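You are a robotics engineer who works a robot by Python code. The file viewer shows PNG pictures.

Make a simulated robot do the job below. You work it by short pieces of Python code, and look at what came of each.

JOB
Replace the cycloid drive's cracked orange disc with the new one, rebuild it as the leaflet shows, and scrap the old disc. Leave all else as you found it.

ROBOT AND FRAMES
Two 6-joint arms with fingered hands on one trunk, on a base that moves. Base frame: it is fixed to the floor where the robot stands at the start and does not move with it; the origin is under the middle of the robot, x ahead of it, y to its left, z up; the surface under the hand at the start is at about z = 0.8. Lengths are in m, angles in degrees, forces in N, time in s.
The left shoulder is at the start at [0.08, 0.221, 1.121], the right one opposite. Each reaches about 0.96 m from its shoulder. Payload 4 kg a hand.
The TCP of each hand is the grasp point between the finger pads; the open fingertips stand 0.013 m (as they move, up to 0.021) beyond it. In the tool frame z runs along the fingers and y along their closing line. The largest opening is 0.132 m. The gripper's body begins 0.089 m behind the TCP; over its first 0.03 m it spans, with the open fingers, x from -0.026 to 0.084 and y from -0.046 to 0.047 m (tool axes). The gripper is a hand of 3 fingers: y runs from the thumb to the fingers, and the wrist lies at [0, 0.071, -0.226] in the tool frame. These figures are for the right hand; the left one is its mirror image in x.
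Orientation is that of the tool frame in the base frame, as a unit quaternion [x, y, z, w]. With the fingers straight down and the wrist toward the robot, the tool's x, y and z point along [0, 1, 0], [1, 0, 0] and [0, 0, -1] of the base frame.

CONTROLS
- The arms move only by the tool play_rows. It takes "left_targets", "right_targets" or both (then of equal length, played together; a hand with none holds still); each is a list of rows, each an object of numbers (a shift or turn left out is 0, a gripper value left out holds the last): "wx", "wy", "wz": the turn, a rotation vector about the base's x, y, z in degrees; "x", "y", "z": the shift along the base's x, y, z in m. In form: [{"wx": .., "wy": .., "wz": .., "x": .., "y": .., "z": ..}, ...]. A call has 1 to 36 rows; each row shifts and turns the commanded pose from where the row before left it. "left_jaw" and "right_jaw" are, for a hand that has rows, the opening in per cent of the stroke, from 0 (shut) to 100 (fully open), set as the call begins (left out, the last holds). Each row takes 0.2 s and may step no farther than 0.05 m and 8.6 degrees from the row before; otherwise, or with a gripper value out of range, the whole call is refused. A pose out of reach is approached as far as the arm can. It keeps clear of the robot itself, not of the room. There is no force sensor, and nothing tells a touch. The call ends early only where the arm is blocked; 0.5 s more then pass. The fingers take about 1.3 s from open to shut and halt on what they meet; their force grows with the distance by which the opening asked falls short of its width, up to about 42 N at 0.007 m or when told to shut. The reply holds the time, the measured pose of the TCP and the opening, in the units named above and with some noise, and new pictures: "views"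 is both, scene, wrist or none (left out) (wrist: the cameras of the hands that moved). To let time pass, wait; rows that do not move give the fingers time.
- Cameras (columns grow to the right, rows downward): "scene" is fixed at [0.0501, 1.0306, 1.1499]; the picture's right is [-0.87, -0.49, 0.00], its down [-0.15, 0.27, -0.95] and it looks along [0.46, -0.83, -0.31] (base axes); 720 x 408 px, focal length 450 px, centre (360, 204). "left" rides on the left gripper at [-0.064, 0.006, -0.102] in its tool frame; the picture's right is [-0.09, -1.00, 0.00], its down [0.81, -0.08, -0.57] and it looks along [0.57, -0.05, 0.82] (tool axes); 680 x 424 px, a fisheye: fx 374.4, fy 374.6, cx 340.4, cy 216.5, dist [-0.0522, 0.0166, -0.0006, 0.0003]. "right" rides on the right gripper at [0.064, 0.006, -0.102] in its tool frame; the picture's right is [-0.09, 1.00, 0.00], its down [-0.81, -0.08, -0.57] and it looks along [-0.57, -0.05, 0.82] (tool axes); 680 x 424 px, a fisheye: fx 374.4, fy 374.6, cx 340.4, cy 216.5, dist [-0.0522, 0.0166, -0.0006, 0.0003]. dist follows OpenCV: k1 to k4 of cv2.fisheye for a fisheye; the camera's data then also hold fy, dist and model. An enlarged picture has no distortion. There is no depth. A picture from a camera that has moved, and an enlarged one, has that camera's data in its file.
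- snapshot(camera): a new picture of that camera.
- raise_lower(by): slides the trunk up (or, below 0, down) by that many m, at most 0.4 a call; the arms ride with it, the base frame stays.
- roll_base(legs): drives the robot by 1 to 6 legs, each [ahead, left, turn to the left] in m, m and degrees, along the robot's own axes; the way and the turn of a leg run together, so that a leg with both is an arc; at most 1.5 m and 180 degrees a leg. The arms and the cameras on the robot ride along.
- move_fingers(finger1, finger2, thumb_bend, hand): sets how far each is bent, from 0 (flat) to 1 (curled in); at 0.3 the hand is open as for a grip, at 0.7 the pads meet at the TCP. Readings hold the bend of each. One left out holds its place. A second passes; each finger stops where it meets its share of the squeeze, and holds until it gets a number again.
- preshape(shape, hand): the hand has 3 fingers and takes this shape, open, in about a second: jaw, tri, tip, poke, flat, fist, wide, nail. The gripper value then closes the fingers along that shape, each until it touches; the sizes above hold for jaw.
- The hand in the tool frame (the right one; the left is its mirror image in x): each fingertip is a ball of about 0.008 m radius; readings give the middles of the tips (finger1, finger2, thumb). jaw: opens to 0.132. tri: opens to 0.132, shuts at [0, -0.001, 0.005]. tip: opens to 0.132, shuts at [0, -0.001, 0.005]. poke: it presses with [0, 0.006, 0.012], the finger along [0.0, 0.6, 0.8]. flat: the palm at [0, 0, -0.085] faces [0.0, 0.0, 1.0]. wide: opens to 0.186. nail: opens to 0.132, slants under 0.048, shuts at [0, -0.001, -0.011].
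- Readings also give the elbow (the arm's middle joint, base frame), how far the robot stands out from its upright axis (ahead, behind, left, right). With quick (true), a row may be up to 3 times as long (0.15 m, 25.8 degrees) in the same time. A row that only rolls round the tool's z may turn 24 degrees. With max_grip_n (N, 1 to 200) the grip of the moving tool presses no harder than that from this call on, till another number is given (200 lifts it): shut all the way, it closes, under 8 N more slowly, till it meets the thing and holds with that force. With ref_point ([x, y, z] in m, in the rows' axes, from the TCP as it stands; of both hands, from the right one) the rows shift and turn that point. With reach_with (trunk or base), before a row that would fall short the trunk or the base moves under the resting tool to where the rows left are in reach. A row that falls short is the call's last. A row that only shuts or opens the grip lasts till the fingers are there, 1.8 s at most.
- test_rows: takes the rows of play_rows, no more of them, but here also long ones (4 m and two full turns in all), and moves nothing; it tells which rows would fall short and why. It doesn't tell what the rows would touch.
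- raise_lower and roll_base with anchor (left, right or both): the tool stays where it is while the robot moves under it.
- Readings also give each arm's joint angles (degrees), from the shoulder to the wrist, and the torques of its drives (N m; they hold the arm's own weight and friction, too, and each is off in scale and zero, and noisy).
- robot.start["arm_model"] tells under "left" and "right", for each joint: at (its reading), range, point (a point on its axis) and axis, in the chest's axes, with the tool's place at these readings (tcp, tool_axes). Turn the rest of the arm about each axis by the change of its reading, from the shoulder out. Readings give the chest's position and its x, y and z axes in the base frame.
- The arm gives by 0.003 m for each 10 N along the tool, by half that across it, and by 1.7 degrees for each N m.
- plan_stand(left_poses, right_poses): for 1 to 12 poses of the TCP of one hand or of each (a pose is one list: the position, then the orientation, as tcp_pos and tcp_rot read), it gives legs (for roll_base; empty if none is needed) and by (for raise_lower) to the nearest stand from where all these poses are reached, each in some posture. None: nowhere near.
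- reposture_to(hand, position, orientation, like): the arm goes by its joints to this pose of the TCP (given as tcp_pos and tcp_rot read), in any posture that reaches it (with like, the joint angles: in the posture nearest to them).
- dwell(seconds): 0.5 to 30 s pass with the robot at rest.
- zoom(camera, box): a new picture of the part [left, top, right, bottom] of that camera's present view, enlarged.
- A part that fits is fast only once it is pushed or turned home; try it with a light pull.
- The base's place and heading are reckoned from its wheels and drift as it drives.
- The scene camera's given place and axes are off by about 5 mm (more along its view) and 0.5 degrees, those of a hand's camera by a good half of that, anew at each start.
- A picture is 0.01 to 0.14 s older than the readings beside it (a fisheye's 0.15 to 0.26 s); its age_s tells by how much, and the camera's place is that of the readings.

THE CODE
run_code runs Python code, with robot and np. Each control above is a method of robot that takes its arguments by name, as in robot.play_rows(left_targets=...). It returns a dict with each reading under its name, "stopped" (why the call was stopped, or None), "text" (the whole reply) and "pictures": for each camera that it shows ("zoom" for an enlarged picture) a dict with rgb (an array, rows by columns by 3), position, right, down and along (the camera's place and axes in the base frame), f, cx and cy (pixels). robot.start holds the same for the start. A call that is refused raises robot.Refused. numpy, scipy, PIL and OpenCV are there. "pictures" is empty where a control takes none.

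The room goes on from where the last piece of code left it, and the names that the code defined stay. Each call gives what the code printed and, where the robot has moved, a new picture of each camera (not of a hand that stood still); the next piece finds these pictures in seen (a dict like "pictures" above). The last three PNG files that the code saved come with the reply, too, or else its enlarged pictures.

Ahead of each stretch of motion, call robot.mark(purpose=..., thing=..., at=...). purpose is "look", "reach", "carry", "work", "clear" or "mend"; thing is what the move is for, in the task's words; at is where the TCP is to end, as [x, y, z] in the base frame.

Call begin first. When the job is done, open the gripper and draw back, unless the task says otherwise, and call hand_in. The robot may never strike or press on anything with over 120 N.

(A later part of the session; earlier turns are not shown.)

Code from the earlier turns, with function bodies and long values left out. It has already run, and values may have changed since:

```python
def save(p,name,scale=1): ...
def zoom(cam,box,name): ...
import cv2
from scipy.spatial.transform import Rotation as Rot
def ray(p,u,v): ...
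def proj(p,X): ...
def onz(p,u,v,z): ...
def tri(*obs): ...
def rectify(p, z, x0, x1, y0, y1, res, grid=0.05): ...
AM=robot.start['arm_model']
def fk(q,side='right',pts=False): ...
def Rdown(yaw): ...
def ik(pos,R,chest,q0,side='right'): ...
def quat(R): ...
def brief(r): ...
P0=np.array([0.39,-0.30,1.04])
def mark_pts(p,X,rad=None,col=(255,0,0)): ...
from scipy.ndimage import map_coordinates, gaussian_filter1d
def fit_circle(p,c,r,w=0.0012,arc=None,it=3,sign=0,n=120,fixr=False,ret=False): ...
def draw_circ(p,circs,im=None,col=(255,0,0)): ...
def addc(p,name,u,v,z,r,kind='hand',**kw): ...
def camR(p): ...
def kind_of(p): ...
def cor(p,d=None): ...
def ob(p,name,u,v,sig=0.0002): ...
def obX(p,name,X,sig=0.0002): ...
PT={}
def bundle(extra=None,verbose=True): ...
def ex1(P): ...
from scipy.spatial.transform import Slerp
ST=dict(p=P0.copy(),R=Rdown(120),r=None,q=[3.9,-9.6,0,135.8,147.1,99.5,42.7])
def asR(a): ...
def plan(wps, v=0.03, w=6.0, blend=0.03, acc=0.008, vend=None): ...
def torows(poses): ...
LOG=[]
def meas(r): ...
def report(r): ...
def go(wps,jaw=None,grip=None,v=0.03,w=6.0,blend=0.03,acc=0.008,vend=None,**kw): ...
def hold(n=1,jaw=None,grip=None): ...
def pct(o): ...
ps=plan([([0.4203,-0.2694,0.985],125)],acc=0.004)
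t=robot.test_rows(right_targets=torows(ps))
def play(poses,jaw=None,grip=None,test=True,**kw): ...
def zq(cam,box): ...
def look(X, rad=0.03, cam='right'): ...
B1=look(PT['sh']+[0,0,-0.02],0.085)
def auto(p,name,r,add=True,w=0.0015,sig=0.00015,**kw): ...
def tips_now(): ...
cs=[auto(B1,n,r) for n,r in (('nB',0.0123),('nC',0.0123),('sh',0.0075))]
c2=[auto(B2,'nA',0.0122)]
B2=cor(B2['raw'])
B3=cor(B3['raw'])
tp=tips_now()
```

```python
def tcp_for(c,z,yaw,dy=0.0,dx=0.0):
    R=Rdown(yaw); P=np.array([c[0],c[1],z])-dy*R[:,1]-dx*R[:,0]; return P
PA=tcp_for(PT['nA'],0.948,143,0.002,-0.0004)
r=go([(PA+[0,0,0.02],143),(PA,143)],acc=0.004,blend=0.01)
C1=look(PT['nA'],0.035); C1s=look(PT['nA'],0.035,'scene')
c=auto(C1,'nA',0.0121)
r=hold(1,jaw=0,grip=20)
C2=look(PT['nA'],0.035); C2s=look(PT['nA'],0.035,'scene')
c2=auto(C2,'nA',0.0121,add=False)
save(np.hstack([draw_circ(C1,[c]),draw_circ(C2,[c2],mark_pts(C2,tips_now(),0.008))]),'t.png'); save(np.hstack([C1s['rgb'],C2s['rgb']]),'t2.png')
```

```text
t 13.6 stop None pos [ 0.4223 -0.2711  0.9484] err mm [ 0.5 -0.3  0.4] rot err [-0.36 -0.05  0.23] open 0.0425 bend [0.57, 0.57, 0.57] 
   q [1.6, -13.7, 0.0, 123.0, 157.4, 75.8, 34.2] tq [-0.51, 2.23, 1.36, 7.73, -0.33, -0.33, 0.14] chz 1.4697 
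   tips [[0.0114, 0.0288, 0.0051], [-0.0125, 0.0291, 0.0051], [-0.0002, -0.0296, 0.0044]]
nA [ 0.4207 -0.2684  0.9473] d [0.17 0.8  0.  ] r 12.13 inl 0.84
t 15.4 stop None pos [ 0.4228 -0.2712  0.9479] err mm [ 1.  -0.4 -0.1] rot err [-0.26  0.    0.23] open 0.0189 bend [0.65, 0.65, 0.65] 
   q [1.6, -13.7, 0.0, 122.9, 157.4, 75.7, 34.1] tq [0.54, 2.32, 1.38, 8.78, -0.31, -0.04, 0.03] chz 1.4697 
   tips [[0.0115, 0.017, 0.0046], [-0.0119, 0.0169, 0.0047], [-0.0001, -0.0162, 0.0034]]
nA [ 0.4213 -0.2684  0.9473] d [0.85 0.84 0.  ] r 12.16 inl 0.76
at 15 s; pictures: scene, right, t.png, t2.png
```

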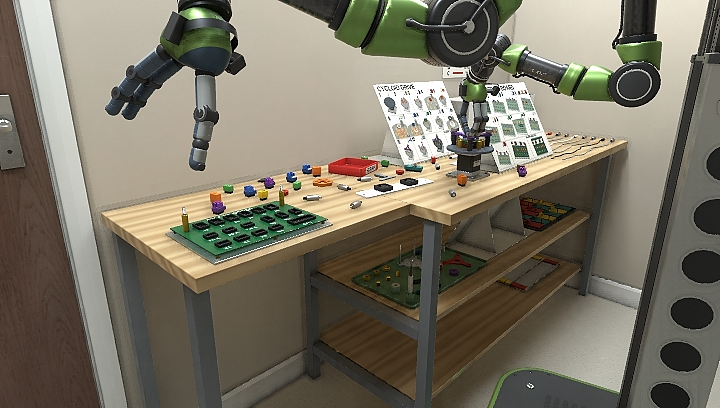

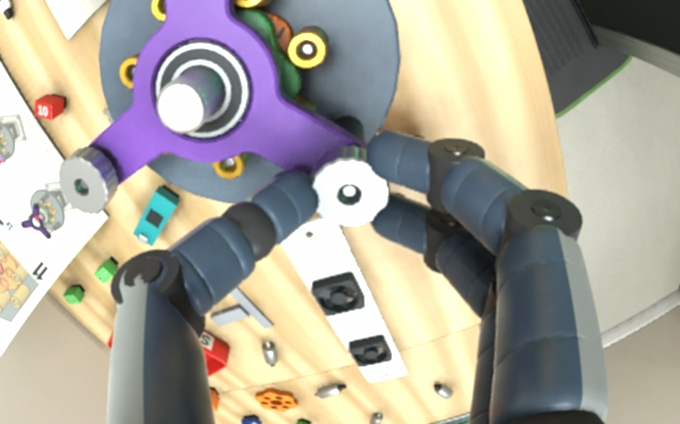

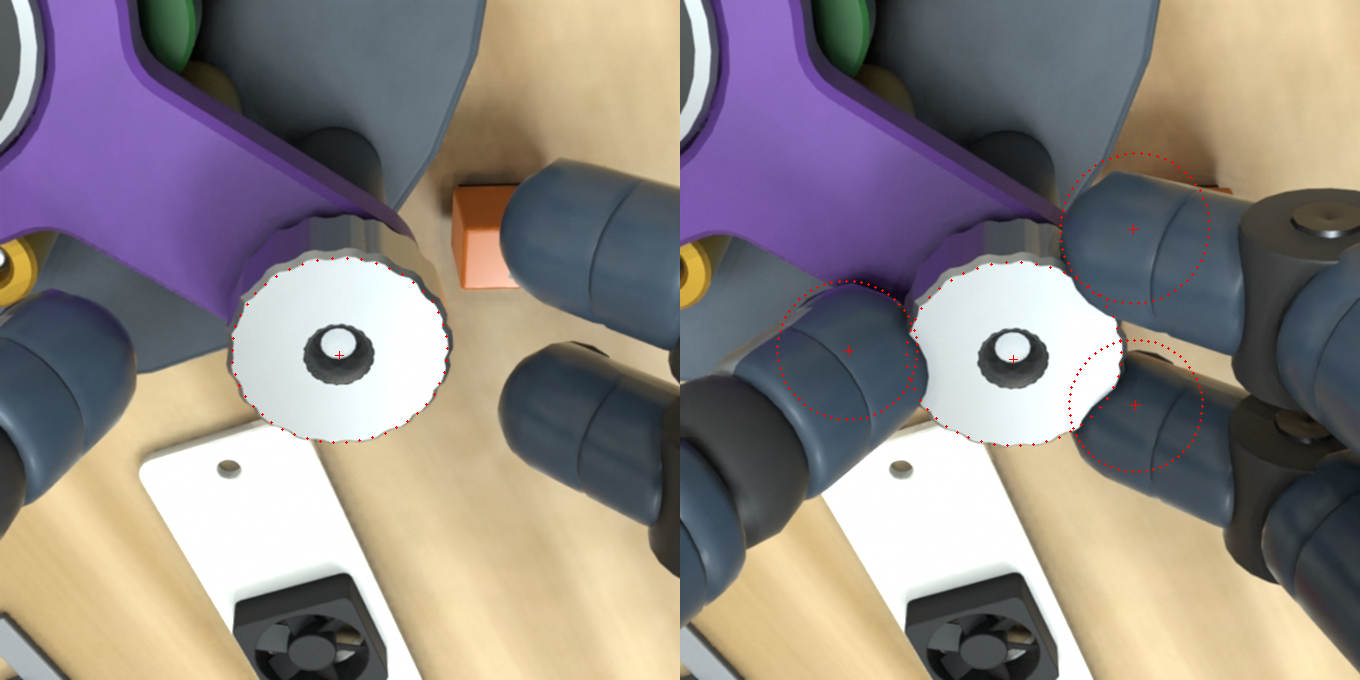

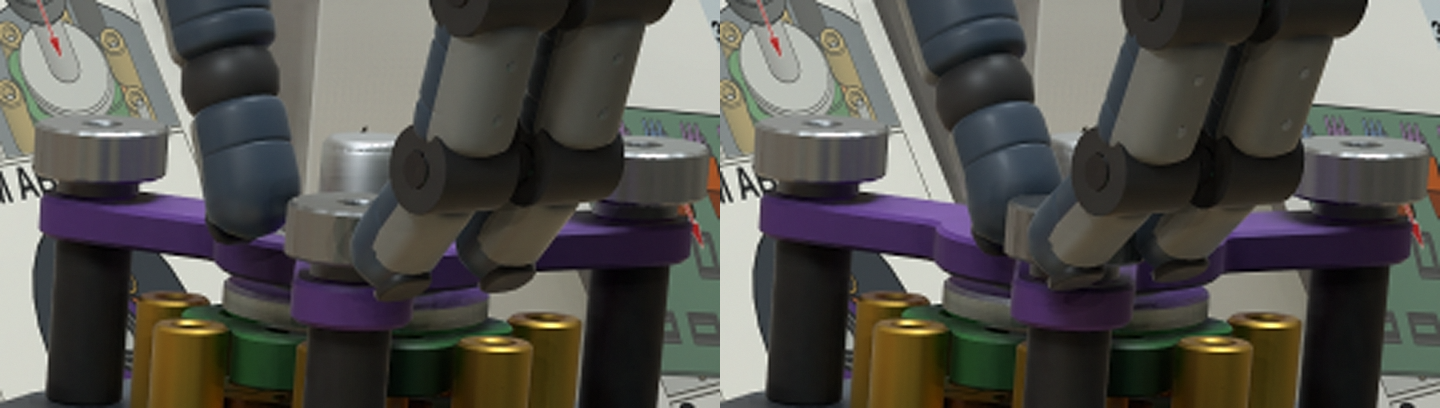

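```python
REF={}
REF['nA']=dict(cmd=(ST['p'].copy(),ST['R'].copy()),r=ST['r'],open=C1,shut=C2,sc=C2s)
robot.mark(purpose='work',thing='first nut',at=(PA+[0,0,0.008]).tolist())
r=go([(PA+[0,0,0.008],None)],v=0.002,acc=0.002)
C3=look(PT['nA']+[0,0,0.008],0.035); C3s=look(PT['nA'],0.035,'scene')
save(np.hstack([C2['rgb'],C3['rgb']]),'t.png'); save(np.hstack([C2s['rgb'],C3s['rgb']]),'t2.png')
```

```text
t 16.9 stop None pos [ 0.4221 -0.2717  0.9548] err mm [ 0.3 -0.9 -1.2] rot err [-0.36 -0.05  0.23] open 0.0175 bend [0.66, 0.66, 0.67] 
   q [1.6, -13.5, 0.0, 124.0, 157.5, 76.9, 33.6] tq [1.09, 3.93, 1.73, 9.41, -0.56, -0.54, -0.01] chz 1.4698 
   tips [[0.012, 0.0144, 0.0039], [-0.012, 0.0154, 0.0036], [-0.0001, -0.0099, 0.0009]]
at 17 s; pictures: scene, right, t.png, t2.png
```

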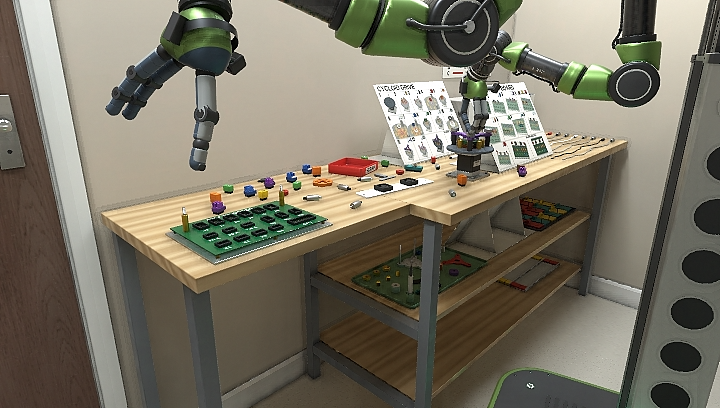

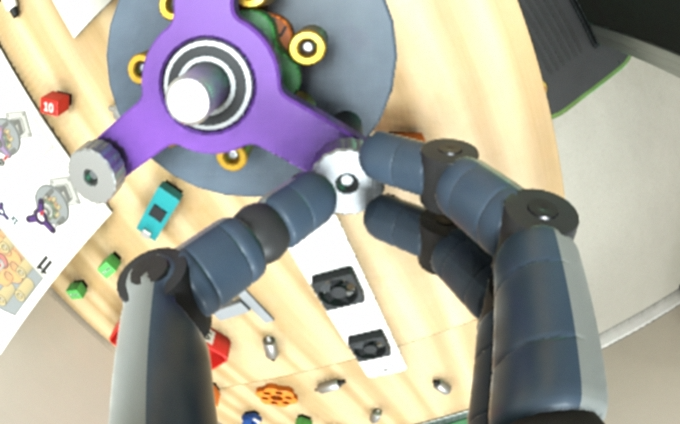

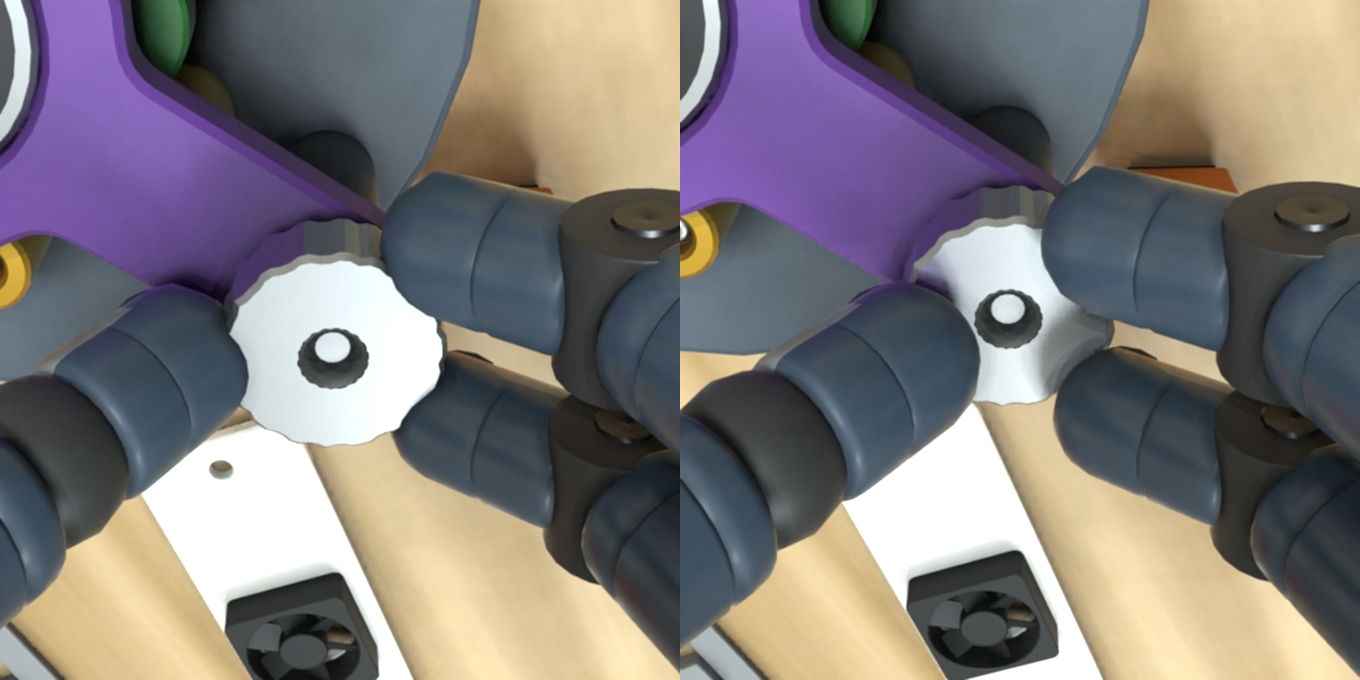

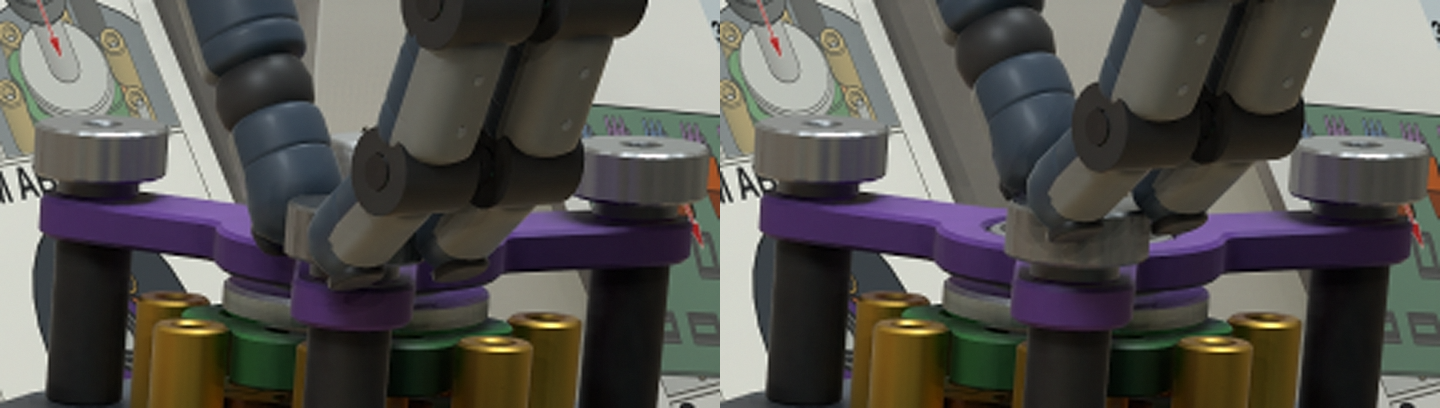

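```python
L1=zq('right',[15,175,85,245]); save(L1,'l1.png')
L2=zq('scene',[495,135,555,169]); save(L2,'l2.png')
L3=zq('scene',[405,138,445,161]); save(L3,'l3.png')
```

```text
at 17 s; pictures: l1.png, l2.png, l3.png
```

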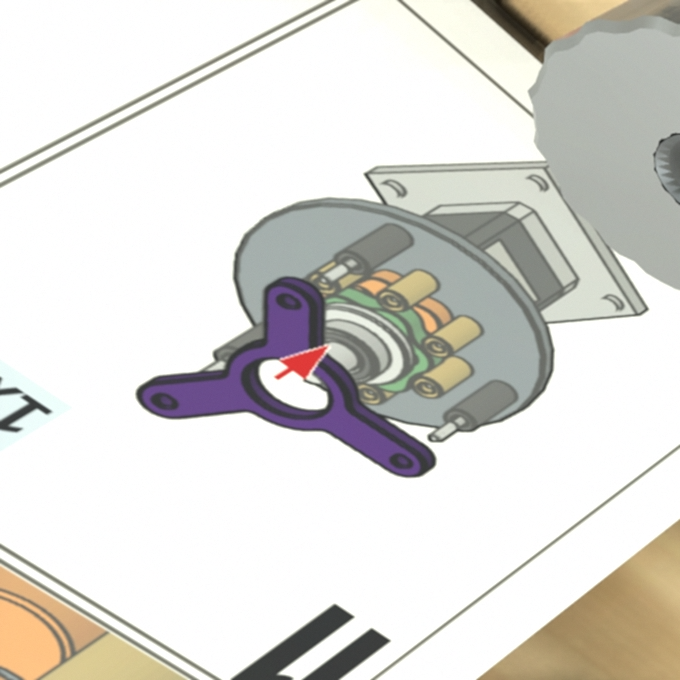

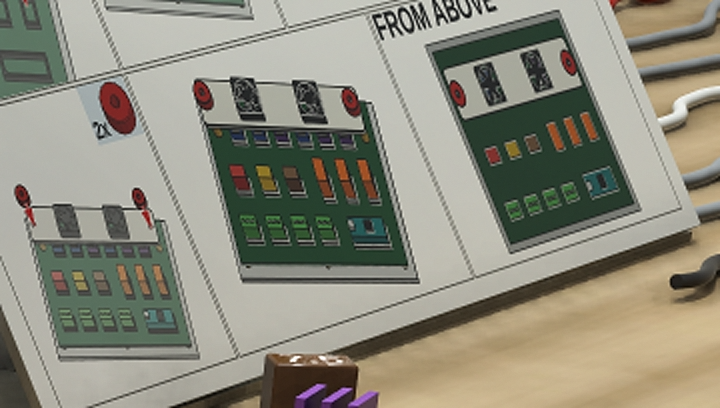

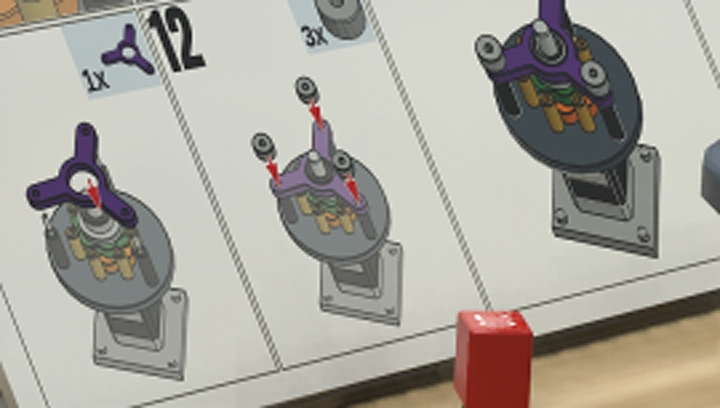

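```python
L1=zq('scene',[170,200,200,230]); 
L2=zq('scene',[378,94,408,114]);
L3=look(PT['nB'],0.012); L4=look(PT['nA'],0.008)
save(np.hstack([L1['rgb'],L2['rgb']]),'l1.png'); save(np.hstack([L3['rgb'],L4['rgb']]),'l2.png')
L5=zq('right',[0,110,40,190]); save(L5,'l3.png')
```

```text
at 17 s; pictures: l1.png, l2.png, l3.png
```

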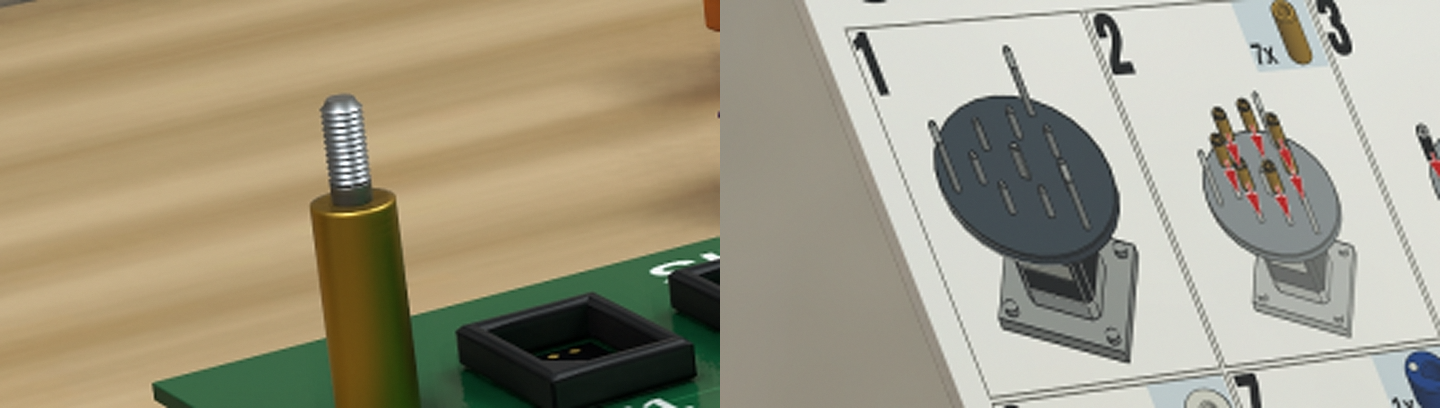

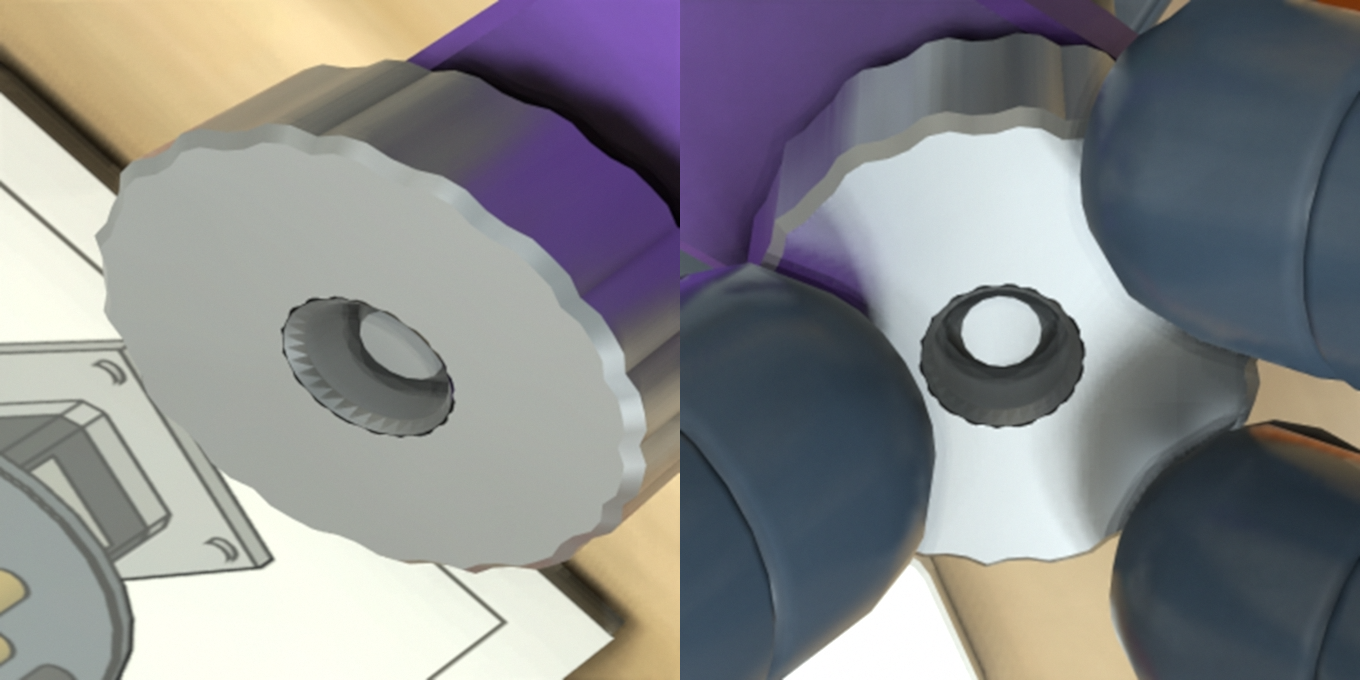

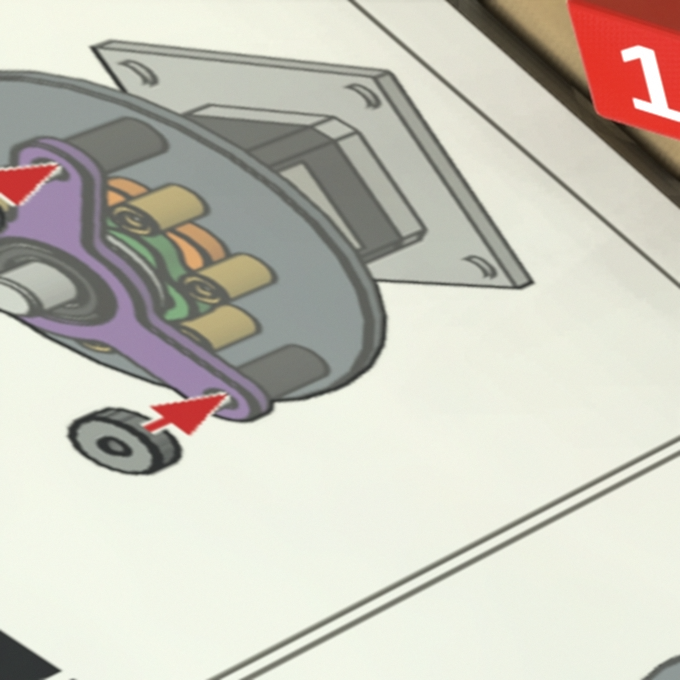

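```python
def yawrange(P,chest,q0,y0,step=5):
    q,e=ik(tcp_for(P,P[2],y0,0.002),Rdown(y0),chest,q0)
    if e>1e-3: return None
    out=[]
    for s in (-1,1):
        y=y0; qq=q
        while abs(y-y0)<360:
            q2,e=ik(tcp_for(P,P[2],y+s*step,0.002),Rdown(y+s*step),chest,qq)
            if e>5e-4: break
            y+=s*step; qq=q2
        out.append(y)
    return out
for up in (0.35,0.465):
  for back in (0,0.08,0.14,0.18):
    ch=np.array([0.002-back,0.001,1.121+up])
    print(up,back,[(n,yawrange(PT[n],ch,[5,0,0,100,140,90,80.],100),yawrange(PT[n],ch,[5,0,0,100,-40,-90,-100.],100)) for n in ('nA','nB','nC')])
```

```text
0.35 0 [('nA', [80, 150], [80, 165]), ('nB', [65, 140], [65, 155]), ('nC', [60, 135], [60, 145])]
0.35 0.08 [('nA', [75, 150], [75, 165]), ('nB', [60, 145], [60, 155]), ('nC', [60, 135], [60, 150])]
0.35 0.14 [('nA', [70, 150], [70, 165]), ('nB', [45, 145], [45, 160]), ('nC', [60, 140], [60, 155])]
0.35 0.18 [('nA', [65, 150], [65, 165]), ('nB', [35, 145], [35, 160]), ('nC', [55, 140], [55, 155])]
0.465 0 [('nA', [50, 155], [50, 165]), ('nB', [35, 145], [35, 155]), ('nC', [35, 135], [35, 150])]
0.465 0.08 [('nA', [45, 155], [45, 165]), ('nB', [15, 145], [-185, 160]), ('nC', [30, 140], [30, 150])]
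0.465 0.14 [('nA', [20, 155], [20, 165]), ('nB', [60, 150], [60, 160]), ('nC', [15, 145], [15, 155])]
0.465 0.18 [('nA', [25, 155], [5, 165]), ('nB', [95, 150], [95, 160]), ('nC', [15, 145], [-190, 155])]
at 17 s; pictures: none, as the robot has not moved
```

```python
def yaw_now(): return float(np.degrees(np.arctan2(ST['R'][1,1],ST['R'][0,1])))%360
def turn_poses(c,y0,y1,z0,z1,dy=0.002,dx=0.0,step=12):
    n=max(2,int(np.ceil(abs(y1-y0)/step))+1)
    w=np.minimum(np.minimum(np.arange(n)+0.6,n-np.arange(n)-0.4),1.3); s=np.cumsum(w)/w.sum()
    return [(tcp_for(c,z0+(z1-z0)*t,y0+(y1-y0)*t,dy,dx),Rdown(y0+(y1-y0)*t)) for t in s]
nA=PT['nA'].copy()
robot.mark(purpose='mend',thing='first nut',at=tcp_for(nA,0.948,95,0.002).tolist())
ps=[(ST['p'],ST['R'])]*2+turn_poses(nA,143,95,0.956,0.948,step=7.5)
r=play(ps,jaw=pct(0.038),grip=200)
D1=look(nA,0.035); D1s=look(nA,0.035,'scene'); c=auto(D1,'nA',0.0121)
save(draw_circ(D1,[c]),'t.png'); save(D1s,'t2.png')
```

```text
t 19.9 stop None pos [ 0.4221 -0.272   0.9468] err mm [ 1.4 -0.8 -1.2] rot err [-0.22 -0.12  0.04] open 0.0367 bend [0.58, 0.58, 0.59] 
   q [-3.3, -6.2, 0.0, 115.9, 138.4, 103.6, 75.8] tq [0.4, 5.1, 1.9, 7.51, -0.52, 0.16, 0.08] chz 1.4697 
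   tips [[0.0118, 0.0268, 0.0062], [-0.0118, 0.0264, 0.0056], [-0.0002, -0.0285, 0.0037]]
nA [ 0.421  -0.2699  0.9473] d [ 0.54 -0.62  0.  ] r 12.29 inl 0.74
at 20 s; pictures: scene, right, t.png, t2.png
```

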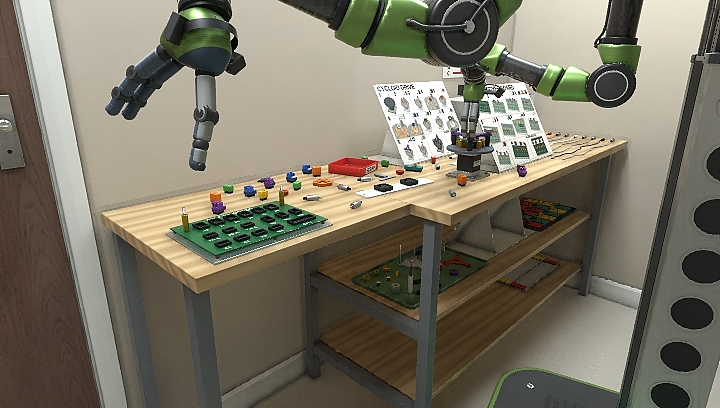

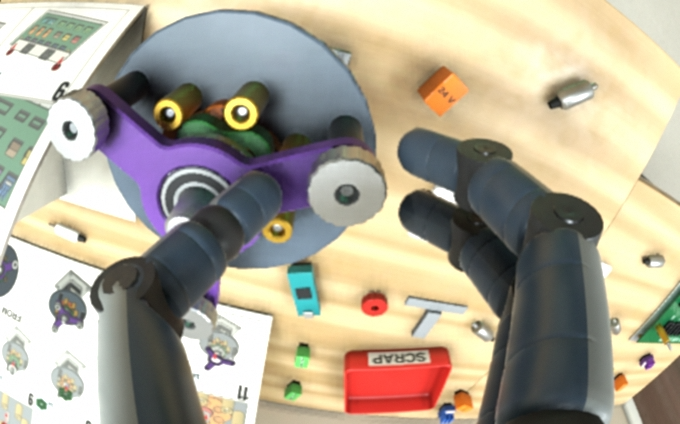

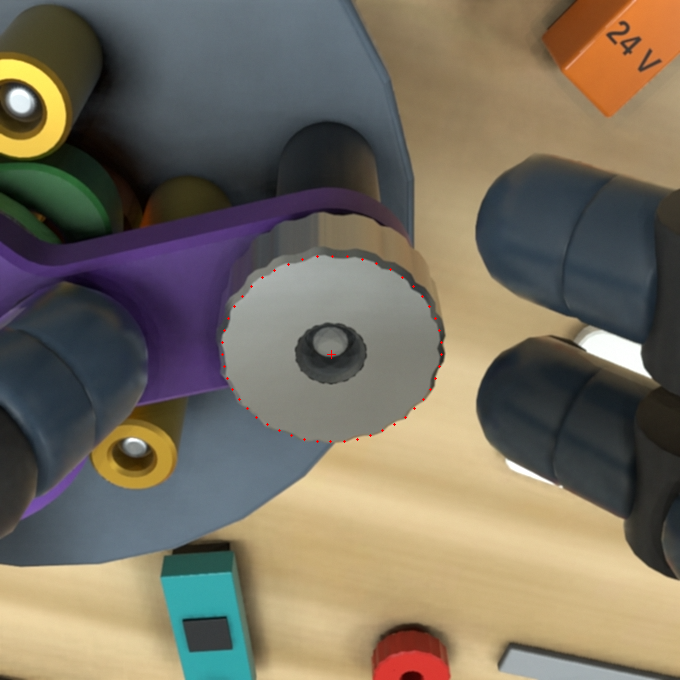

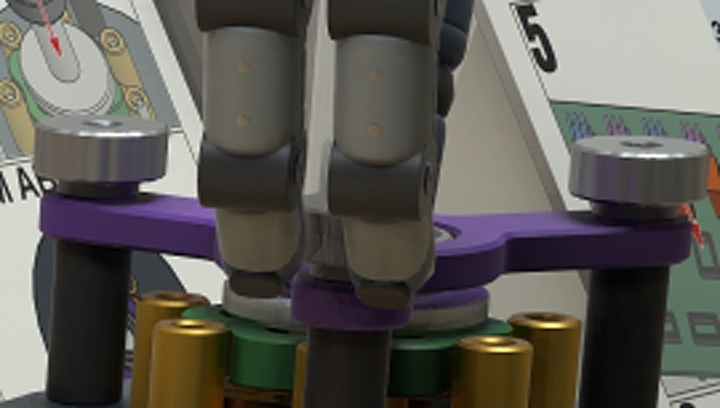

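```python
robot.mark(purpose='work',thing='first nut',at=tcp_for(nA,0.948,145,0.002).tolist())
r=hold(1,jaw=0,grip=30)
D2=look(nA,0.02); D2s=look(nA,0.035,'scene')
r=play(turn_poses(nA,95,145,0.948,0.948,step=7))
D3=look(nA,0.02); D3s=look(nA,0.035,'scene')
save(np.hstack([D2['rgb'],D3['rgb']]),'t.png'); save(np.hstack([D2s['rgb'],D3s['rgb']]),'t2.png')
```

```text
t 21.1 stop None pos [ 0.422  -0.2721  0.9465] err mm [ 1.3 -0.9 -1.5] rot err [-0.11 -0.12  0.16] open 0.0123 bend [0.67, 0.67, 0.66] 
   q [-3.2, -6.1, 0.0, 115.8, 138.5, 103.6, 75.7] tq [0.4, 4.58, 1.34, 7.95, -0.43, -0.07, 0.14] chz 1.4697 
   tips [[0.0115, 0.013, 0.0046], [-0.0118, 0.0134, 0.0047], [0.0006, -0.0128, 0.0028]]
t 23.3 stop None pos [ 0.4247 -0.2707  0.9461] err mm [ 2.6 -0.3 -1.9] rot err [-0.11  0.2   0.13] open 0.0123 bend [0.67, 0.68, 0.66] 
   q [2.2, -13.8, 0.0, 122.9, 158.9, 75.0, 32.1] tq [0.37, 2.13, 1.25, 8.23, -0.48, 0.16, -0.21] chz 1.4701 
   tips [[0.0115, 0.013, 0.0046], [-0.0112, 0.0126, 0.0046], [-0.0001, -0.0122, 0.0026]]
at 23 s; pictures: scene, right, t.png, t2.png
```

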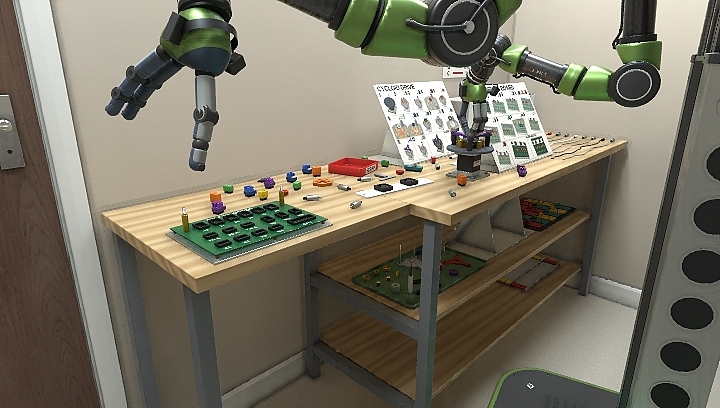

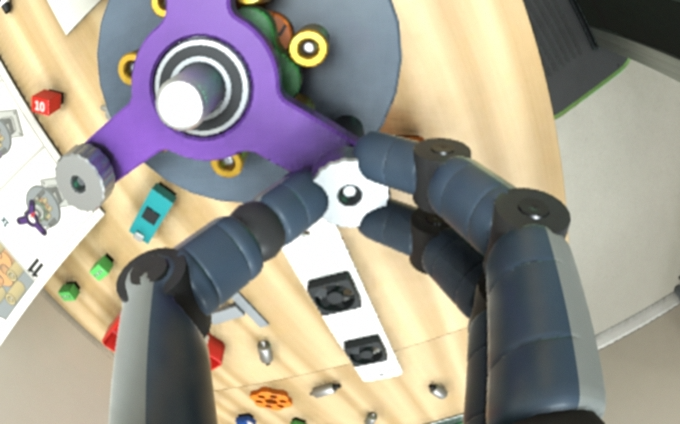

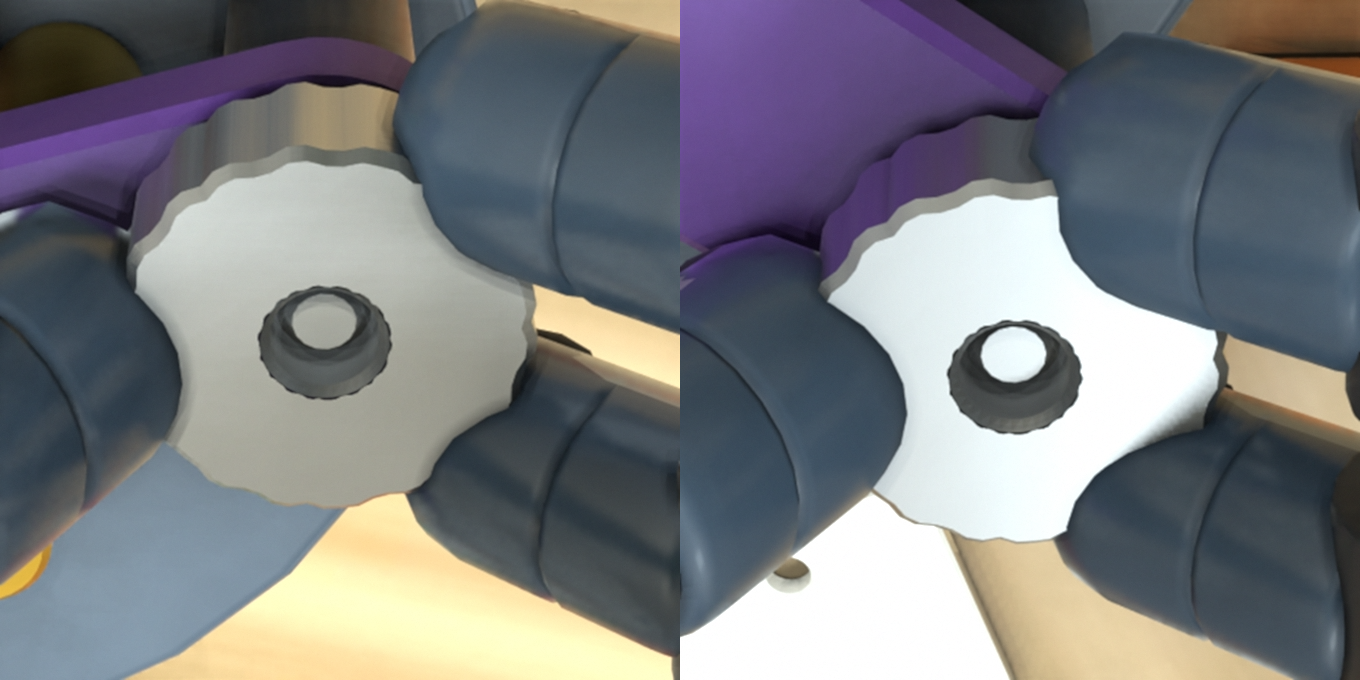

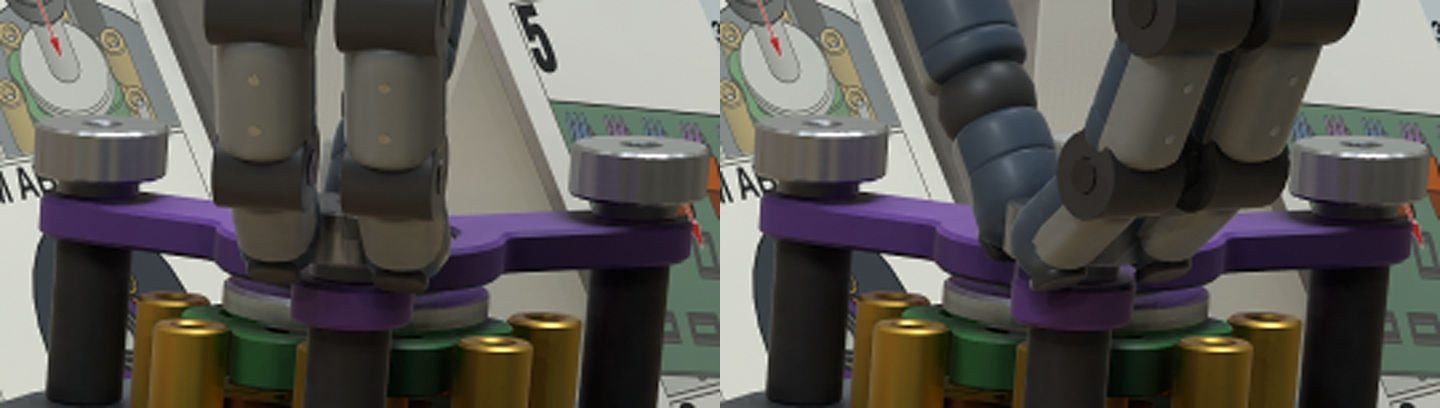

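```python
def knurl(p,c,r=0.0119,arcs=None):
    img=p['rgb'].astype(float).mean(2); th=np.radians(np.arange(0,360,1.0)); rr=r+np.linspace(-0.0012,0.0012,61)
    P=np.stack([c[0]+np.outer(np.cos(th),rr),c[1]+np.outer(np.sin(th),rr),np.full((360,61),c[2])],-1)
    uv=proj(p,P.reshape(-1,3))
    return np.stack([map_coordinates(p['rgb'][...,j].astype(float),[uv[:,1],uv[:,0]],order=1) for j in range(3)],-1).reshape(360,61,3).transpose(1,0,2).astype(np.uint8)
def studdepth(p,ztop,xy):
    c,r,i=fit_circle(p,[xy[0],xy[1],ztop],0.0038,w=0.0012,it=4)
    if i<0.5: print('weak hole fit',i)
    o=p['position']; d=c-o; d/=np.linalg.norm(d)
    best=None
    for dz in (0.002,0.003,0.004,0.005):
        g=np.array([c[0],c[1],ztop-dz]); c2,r2,i2=fit_circle(p,g,0.0019,w=0.0005,it=3,sign=-1)
        if best is None or i2>best[2]: best=(c2,r2,i2)
    c2=best[0]; d2=c2-o
    t=((c-o)[:2]@d2[:2])/(d2[:2]@d2[:2]); zz=(o+t*d2)[2]
    return c,r,ztop-zz,best[1],best[2]
ims=[]
for p in (C1,D1,D2,D3):
    c0,_,_=fit_circle(p,nA,0.0038,w=0.002,it=4)
    s=studdepth(p,nA[2],c0); print(s); ims.append(cv2.resize(knurl(p,s[0]),(1440,150),interpolation=cv2.INTER_CUBIC))
im=np.vstack(ims); im[:,::80]=(255,0,0); save(im,'t.png')
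```

```text
(array([ 0.4207, -0.2685,  0.9473]), np.float64(0.0039928348917101794), np.float64(0.002585047709097066), np.float64(0.002009008869919138), 1.0)
(array([ 0.4209, -0.2699,  0.9473]), np.float64(0.004037829679066616), np.float64(0.0025617093205140273), np.float64(0.001995146771046573), 1.0)
(array([ 0.4204, -0.27  ,  0.9473]), np.float64(0.0040425611163670844), np.float64(0.0025517763269270466), np.float64(0.0019799959445989906), 1.0)
(array([ 0.422 , -0.2676,  0.9473]), np.float64(0.004118002236109304), np.float64(0.002751165321399629), np.float64(0.0020312492629835106), 1.0)
at 23 s; pictures: t.png
```

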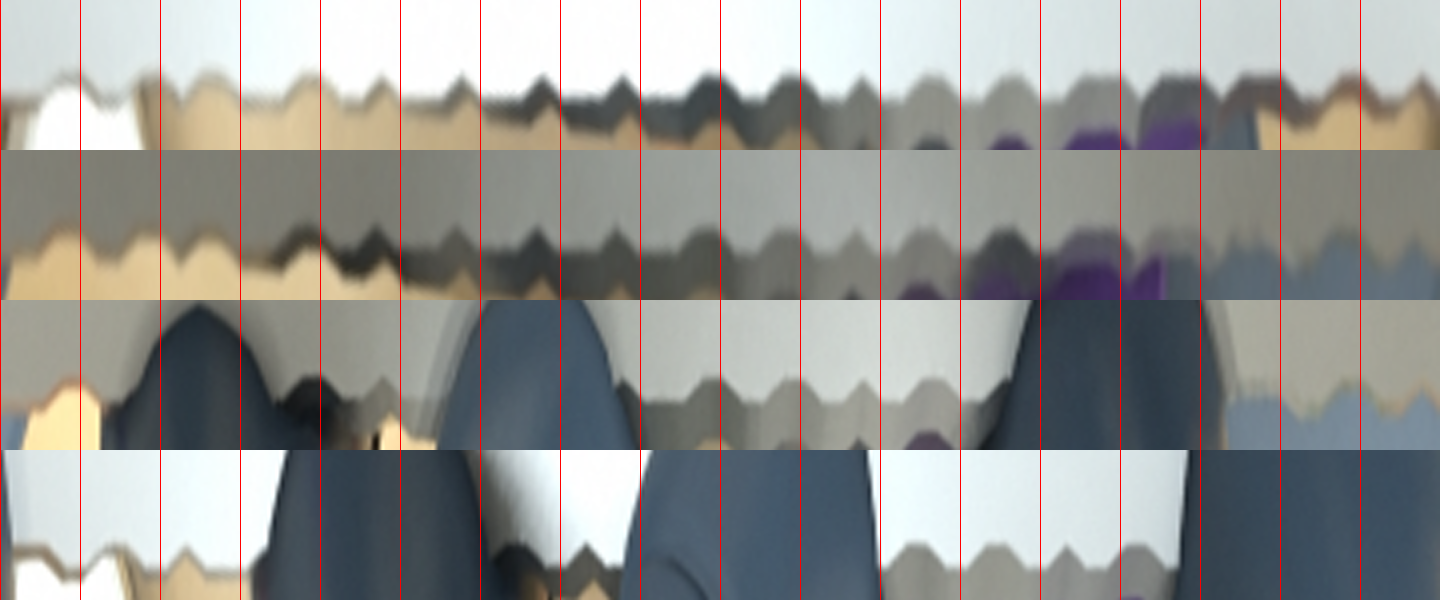

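```python
def Rtilt(yaw,tilt=0):
    # tilt>0: thumb side lower
    return Rdown(yaw)@Rot.from_euler('x',-tilt,degrees=True).as_matrix()
print(Rtilt(0,5)@np.array([0,-1,0]))
L1_,L2_=None,None
m=AM['right']; pp=np.array(m['point']); sh=pp[1]; 
def quick(P,R,chest):
    # elbow bend and wrist bend from geometry
    T0,A0_=np.array(m['tcp']),np.array(m['tool_axes']).T
    w=P+R@(A0_.T@(pp[5]-T0)); ax=R@(A0_.T@np.array(m['axis'][6]))
    s=chest+sh; d=w-s; D=np.linalg.norm(d); l1=np.linalg.norm(pp[3]-pp[1]); l2=np.linalg.norm(pp[5]-pp[3])
    if D>=l1+l2: return -1,999
    bend=np.degrees(np.arccos((D*D-l1*l1-l2*l2)/(2*l1*l2))); a=np.arccos((D*D+l2*l2-l1*l1)/(2*D*l2))
    el=np.arctan2(d[2],np.hypot(d[0],d[1]))+a; h=d[:2]/np.linalg.norm(d[:2]); f=np.r_[h*np.cos(el),np.sin(el)]
    return bend,np.degrees(np.arccos(f@ax))
for up in (0.42,0.46):
  for dy in (0.12,0.16,0.2,0.24):
    ch=np.array([0.003,0.001+dy,1.121+up]); o=[]
    for n in ('nA','nB','nC'):
        v=np.array([quick(PT[n]+[0,0,0.002],Rtilt(y,5),ch) for y in range(0,360,10)])
        o.append((n,round(v[:,0].min()),round(v[:,1].max())))
    print(up,dy,o)
for up in (0.42,0.46):
  for dx,dy in ((-0.04,0.1),(-0.04,0.14),(-0.04,0.18),(-0.08,0.08),(-0.08,0.12),(-0.11,0)):
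    ch=np.array([0.003+dx,0.001+dy,1.121+up]); o=[]
    for n in ('nA','nB','nC'):
        v=np.array([quick(PT[n]+[0,0,0.002],Rtilt(y,5),ch) for y in range(0,360,10)])
        o.append((n,round(v[:,0].min()),round(v[:,1].max())))
    print(up,dx,dy,o)
```

```text
[-0.9962  0.     -0.0872]
0.42 0.12 [('nA', 78, 126), ('nB', 55, 119), ('nC', 71, 124)]
0.42 0.16 [('nA', 74, 125), ('nB', 48, 117), ('nC', 65, 123)]
0.42 0.2 [('nA', 69, 124), ('nB', 40, 114), ('nC', 57, 120)]
0.42 0.24 [('nA', 63, 122), ('nB', 28, 109), ('nC', 48, 117)]
0.46 0.12 [('nA', 71, 119), ('nB', 46, 112), ('nC', 64, 118)]
0.46 0.16 [('nA', 67, 118), ('nB', 39, 109), ('nC', 57, 116)]
0.46 0.2 [('nA', 62, 117), ('nB', 28, 105), ('nC', 49, 113)]
0.46 0.24 [('nA', 55, 115), ('nB', -1, 999), ('nC', 39, 109)]
0.42 -0.04 0.1 [('nA', 72, 125), ('nB', 47, 116), ('nC', 67, 123)]
0.42 -0.04 0.14 [('nA', 68, 124), ('nB', 40, 114), ('nC', 61, 121)]
0.42 -0.04 0.18 [('nA', 64, 122), ('nB', 31, 110), ('nC', 53, 119)]
0.42 -0.08 0.08 [('nA', 65, 123), ('nB', 36, 112), ('nC', 61, 121)]
0.42 -0.08 0.12 [('nA', 61, 122), ('nB', 28, 109), ('nC', 55, 119)]
0.42 -0.11 0 [('nA', 61, 122), ('nB', 34, 111), ('nC', 62, 122)]
0.46 -0.04 0.1 [('nA', 65, 118), ('nB', 37, 108), ('nC', 59, 116)]
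0.46 -0.04 0.14 [('nA', 61, 117), ('nB', 28, 105), ('nC', 53, 114)]
0.46 -0.04 0.18 [('nA', 56, 115), ('nB', 12, 97), ('nC', 45, 111)]
0.46 -0.08 0.08 [('nA', 57, 116), ('nB', 22, 102), ('nC', 53, 114)]
0.46 -0.08 0.12 [('nA', 53, 115), ('nB', -1, 999), ('nC', 47, 112)]
0.46 -0.11 0 [('nA', 54, 114), ('nB', 19, 101), ('nC', 55, 115)]
at 23 s; pictures: none, as the robot has not moved
```

```python
def sync(r=None,rot=True):
    r=r or ST['r']; P,R=meas(r); ST['r']=r; ST['p']=P; ST['q']=r['right_joint angles']
    if rot: ST['R']=R
robot.mark(purpose='reach',thing='first nut, from a stand that allows full turns',at=[0.42,-0.27,1.0])
r=hold(1,jaw=pct(0.04))
r=robot.raise_lower(by=0.112); brief(r)
r=robot.roll_base(legs=[[0,0.26,0]]); print(r['text']); sync(r)
ch=np.array(r['chest position'])
q0=np.array([42,30,0,60,0,-110,0.])
def ikB(P,R,q0=q0): return ik(P,R,np.array(ST['r']['chest position']),q0)
def tcpR(c,R,off): return np.array(c)-R@np.array(off)
qq=q0
for y in range(-40,-221,-15):
    qq,e=ikB(nA+[0,0,0.003],Rtilt(y,5),qq); print(y,qq.round(0),round(e,4))
qq=q0
for y in range(-40,150,15):
    qq,e=ikB(nA+[0,0,0.003],Rtilt(y,5),qq); print(y,qq.round(0),round(e,4))
```

```text
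t 24.7 stop None pos [ 0.4223 -0.2713  0.9478] err mm [ 0.2 -0.9 -0.2] rot err [-0.21  0.15  0.03] open 0.0401 bend [0.58, 0.58, 0.58] 
   q [2.1, -13.8, 0.0, 123.0, 158.8, 75.0, 32.2] tq [0.17, 2.81, 1.54, 8.26, -0.25, -0.26, 0.08] chz 1.4705 
   tips [[0.0112, 0.0279, 0.0052], [-0.0117, 0.0279, 0.0048], [0.0006, -0.0289, 0.0041]]
t 26.7 stopped None pos [0.423, -0.2703, 1.0594] yaw 145.0 z [-0.003 -0.004 -1.   ] open 0.0408 bend [0.58, 0.58, 0.58] 
   q [2.0, -13.8, 0.0, 123.0, 158.7, 75.1, 32.3] tq [-0.18, 3.09, 1.4, 8.36, -0.21, -0.16, 0.03] chest [0.0033, 0.0026, 1.5825] 
   tips [[0.0112, 0.0279, 0.0052], [-0.0117, 0.0279, 0.0048], [0.0006, -0.0289, 0.0041]]
clock: 29.6
left_tcp_pos: [0.536, 0.9521, 1.18]
left_tcp_rot: [0.687, 0.683, 0.248, -0.003]
left_opening: 0.132
left_shape: jaw
left_bend: [0.3, 0.3, 0.3]
left_fingertips: [[-0.0122, 0.0736, 0.0047], [0.0121, 0.0739, 0.0048], [-0.0004, -0.0745, 0.0034]]
left_joint angles: [40.9, 36.6, 0.0, 76.4, -30.0, -113.8, -46.0]
left_joint torques: [0.72, 19.67, 0.77, 5.83, -0.11, 0.21, -0.17]
left_elbow: [0.2743, 0.6577, 1.3016]
right_tcp_pos: [0.4199, -0.0038, 1.0605]
right_tcp_rot: [-0.458, 0.889, 0.001, -0.002]
right_opening: 0.0408
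right_shape: jaw
right_bend: [0.58, 0.58, 0.58]
right_fingertips: [[0.0112, 0.0279, 0.0052], [-0.0117, 0.0279, 0.0048], [0.0006, -0.0289, 0.0041]]
right_joint angles: [2.1, -13.8, 0.0, 123.0, 158.8, 75.2, 32.1]
right_joint torques: [-0.05, 2.74, 1.26, 8.08, -0.29, -0.17, 0.13]
right_elbow: [0.026, 0.0467, 1.2089]
trunk travel left (down, up): [-0.835, 0.005]
robot x, y, heading: [-0.0024, 0.2664, -0.3]
stands out: [0.616, 0.29, 0.705, 0.346]
chest position: [0.0022, 0.27, 1.5822]
chest axes: [[1.0, -0.0043, -0.002], [0.0043, 1.0, -0.0007], [0.002, 0.0006, 1.0]]
-40 [  43.   23.    0.   59.   -2. -115.   -3.] 0.0179
-55 [  44.   23.    0.   60.    7. -115.   12.] 0.0158
-70 [  46.   22.    0.   63.   15. -115.   28.] 0.0069
-85 [  47.   20.    0.   65.   22. -113.   42.] 0.0
-100 [  48.   19.    0.   68.   28. -108.   56.] 0.0
-115 [  49.   17.    0.   71.   32. -101.   69.] 0.0
-130 [ 49.  15.   0.  74.  34. -94.  81.] 0.0
-145 [ 49.  12.   0.  77.  35. -86.  94.] 0.0
-160 [ 49.  10.   0.  80.  33. -78. 107.] 0.0
-175 [ 48.   8.   0.  82.  29. -70. 122.] 0.0
-190 [ 47.   7.   0.  84.  22. -63. 138.] 0.0
-205 [ 45.   6.   0.  85.  13. -58. 156.] 0.0
-220 [ 45.   5.   0.  86.   5. -56. 172.] 0.0083
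-40 [  43.   23.    0.   59.   -2. -115.   -3.] 0.0179
-25 [  41.   22.    0.   61.  -11. -115.  -19.] 0.013
-10 [  40.   21.    0.   64.  -19. -115.  -33.] 0.0013
5 [  39.   20.    0.   66.  -25. -111.  -48.] 0.0
20 [  38.   18.    0.   69.  -30. -105.  -61.] 0.0
35 [ 37.  16.   0.  72. -34. -98. -74.] 0.0
50 [ 37.  14.   0.  75. -35. -91. -87.] 0.0
65 [  37.   11.    0.   78.  -35.  -83. -100.] 0.0
80 [  38.    9.    0.   81.  -32.  -75. -113.] 0.0
95 [  39.    8.    0.   83.  -27.  -67. -128.] 0.0
110 [  40.    6.    0.   84.  -19.  -61. -145.] 0.0
125 [  42.    6.    0.   85.   -9.  -57. -164.] 0.0
140 [  40.    5.    0.   86.   -8.  -55. -172.] 0.0263
at 30 s; pictures: scene, right, left
```

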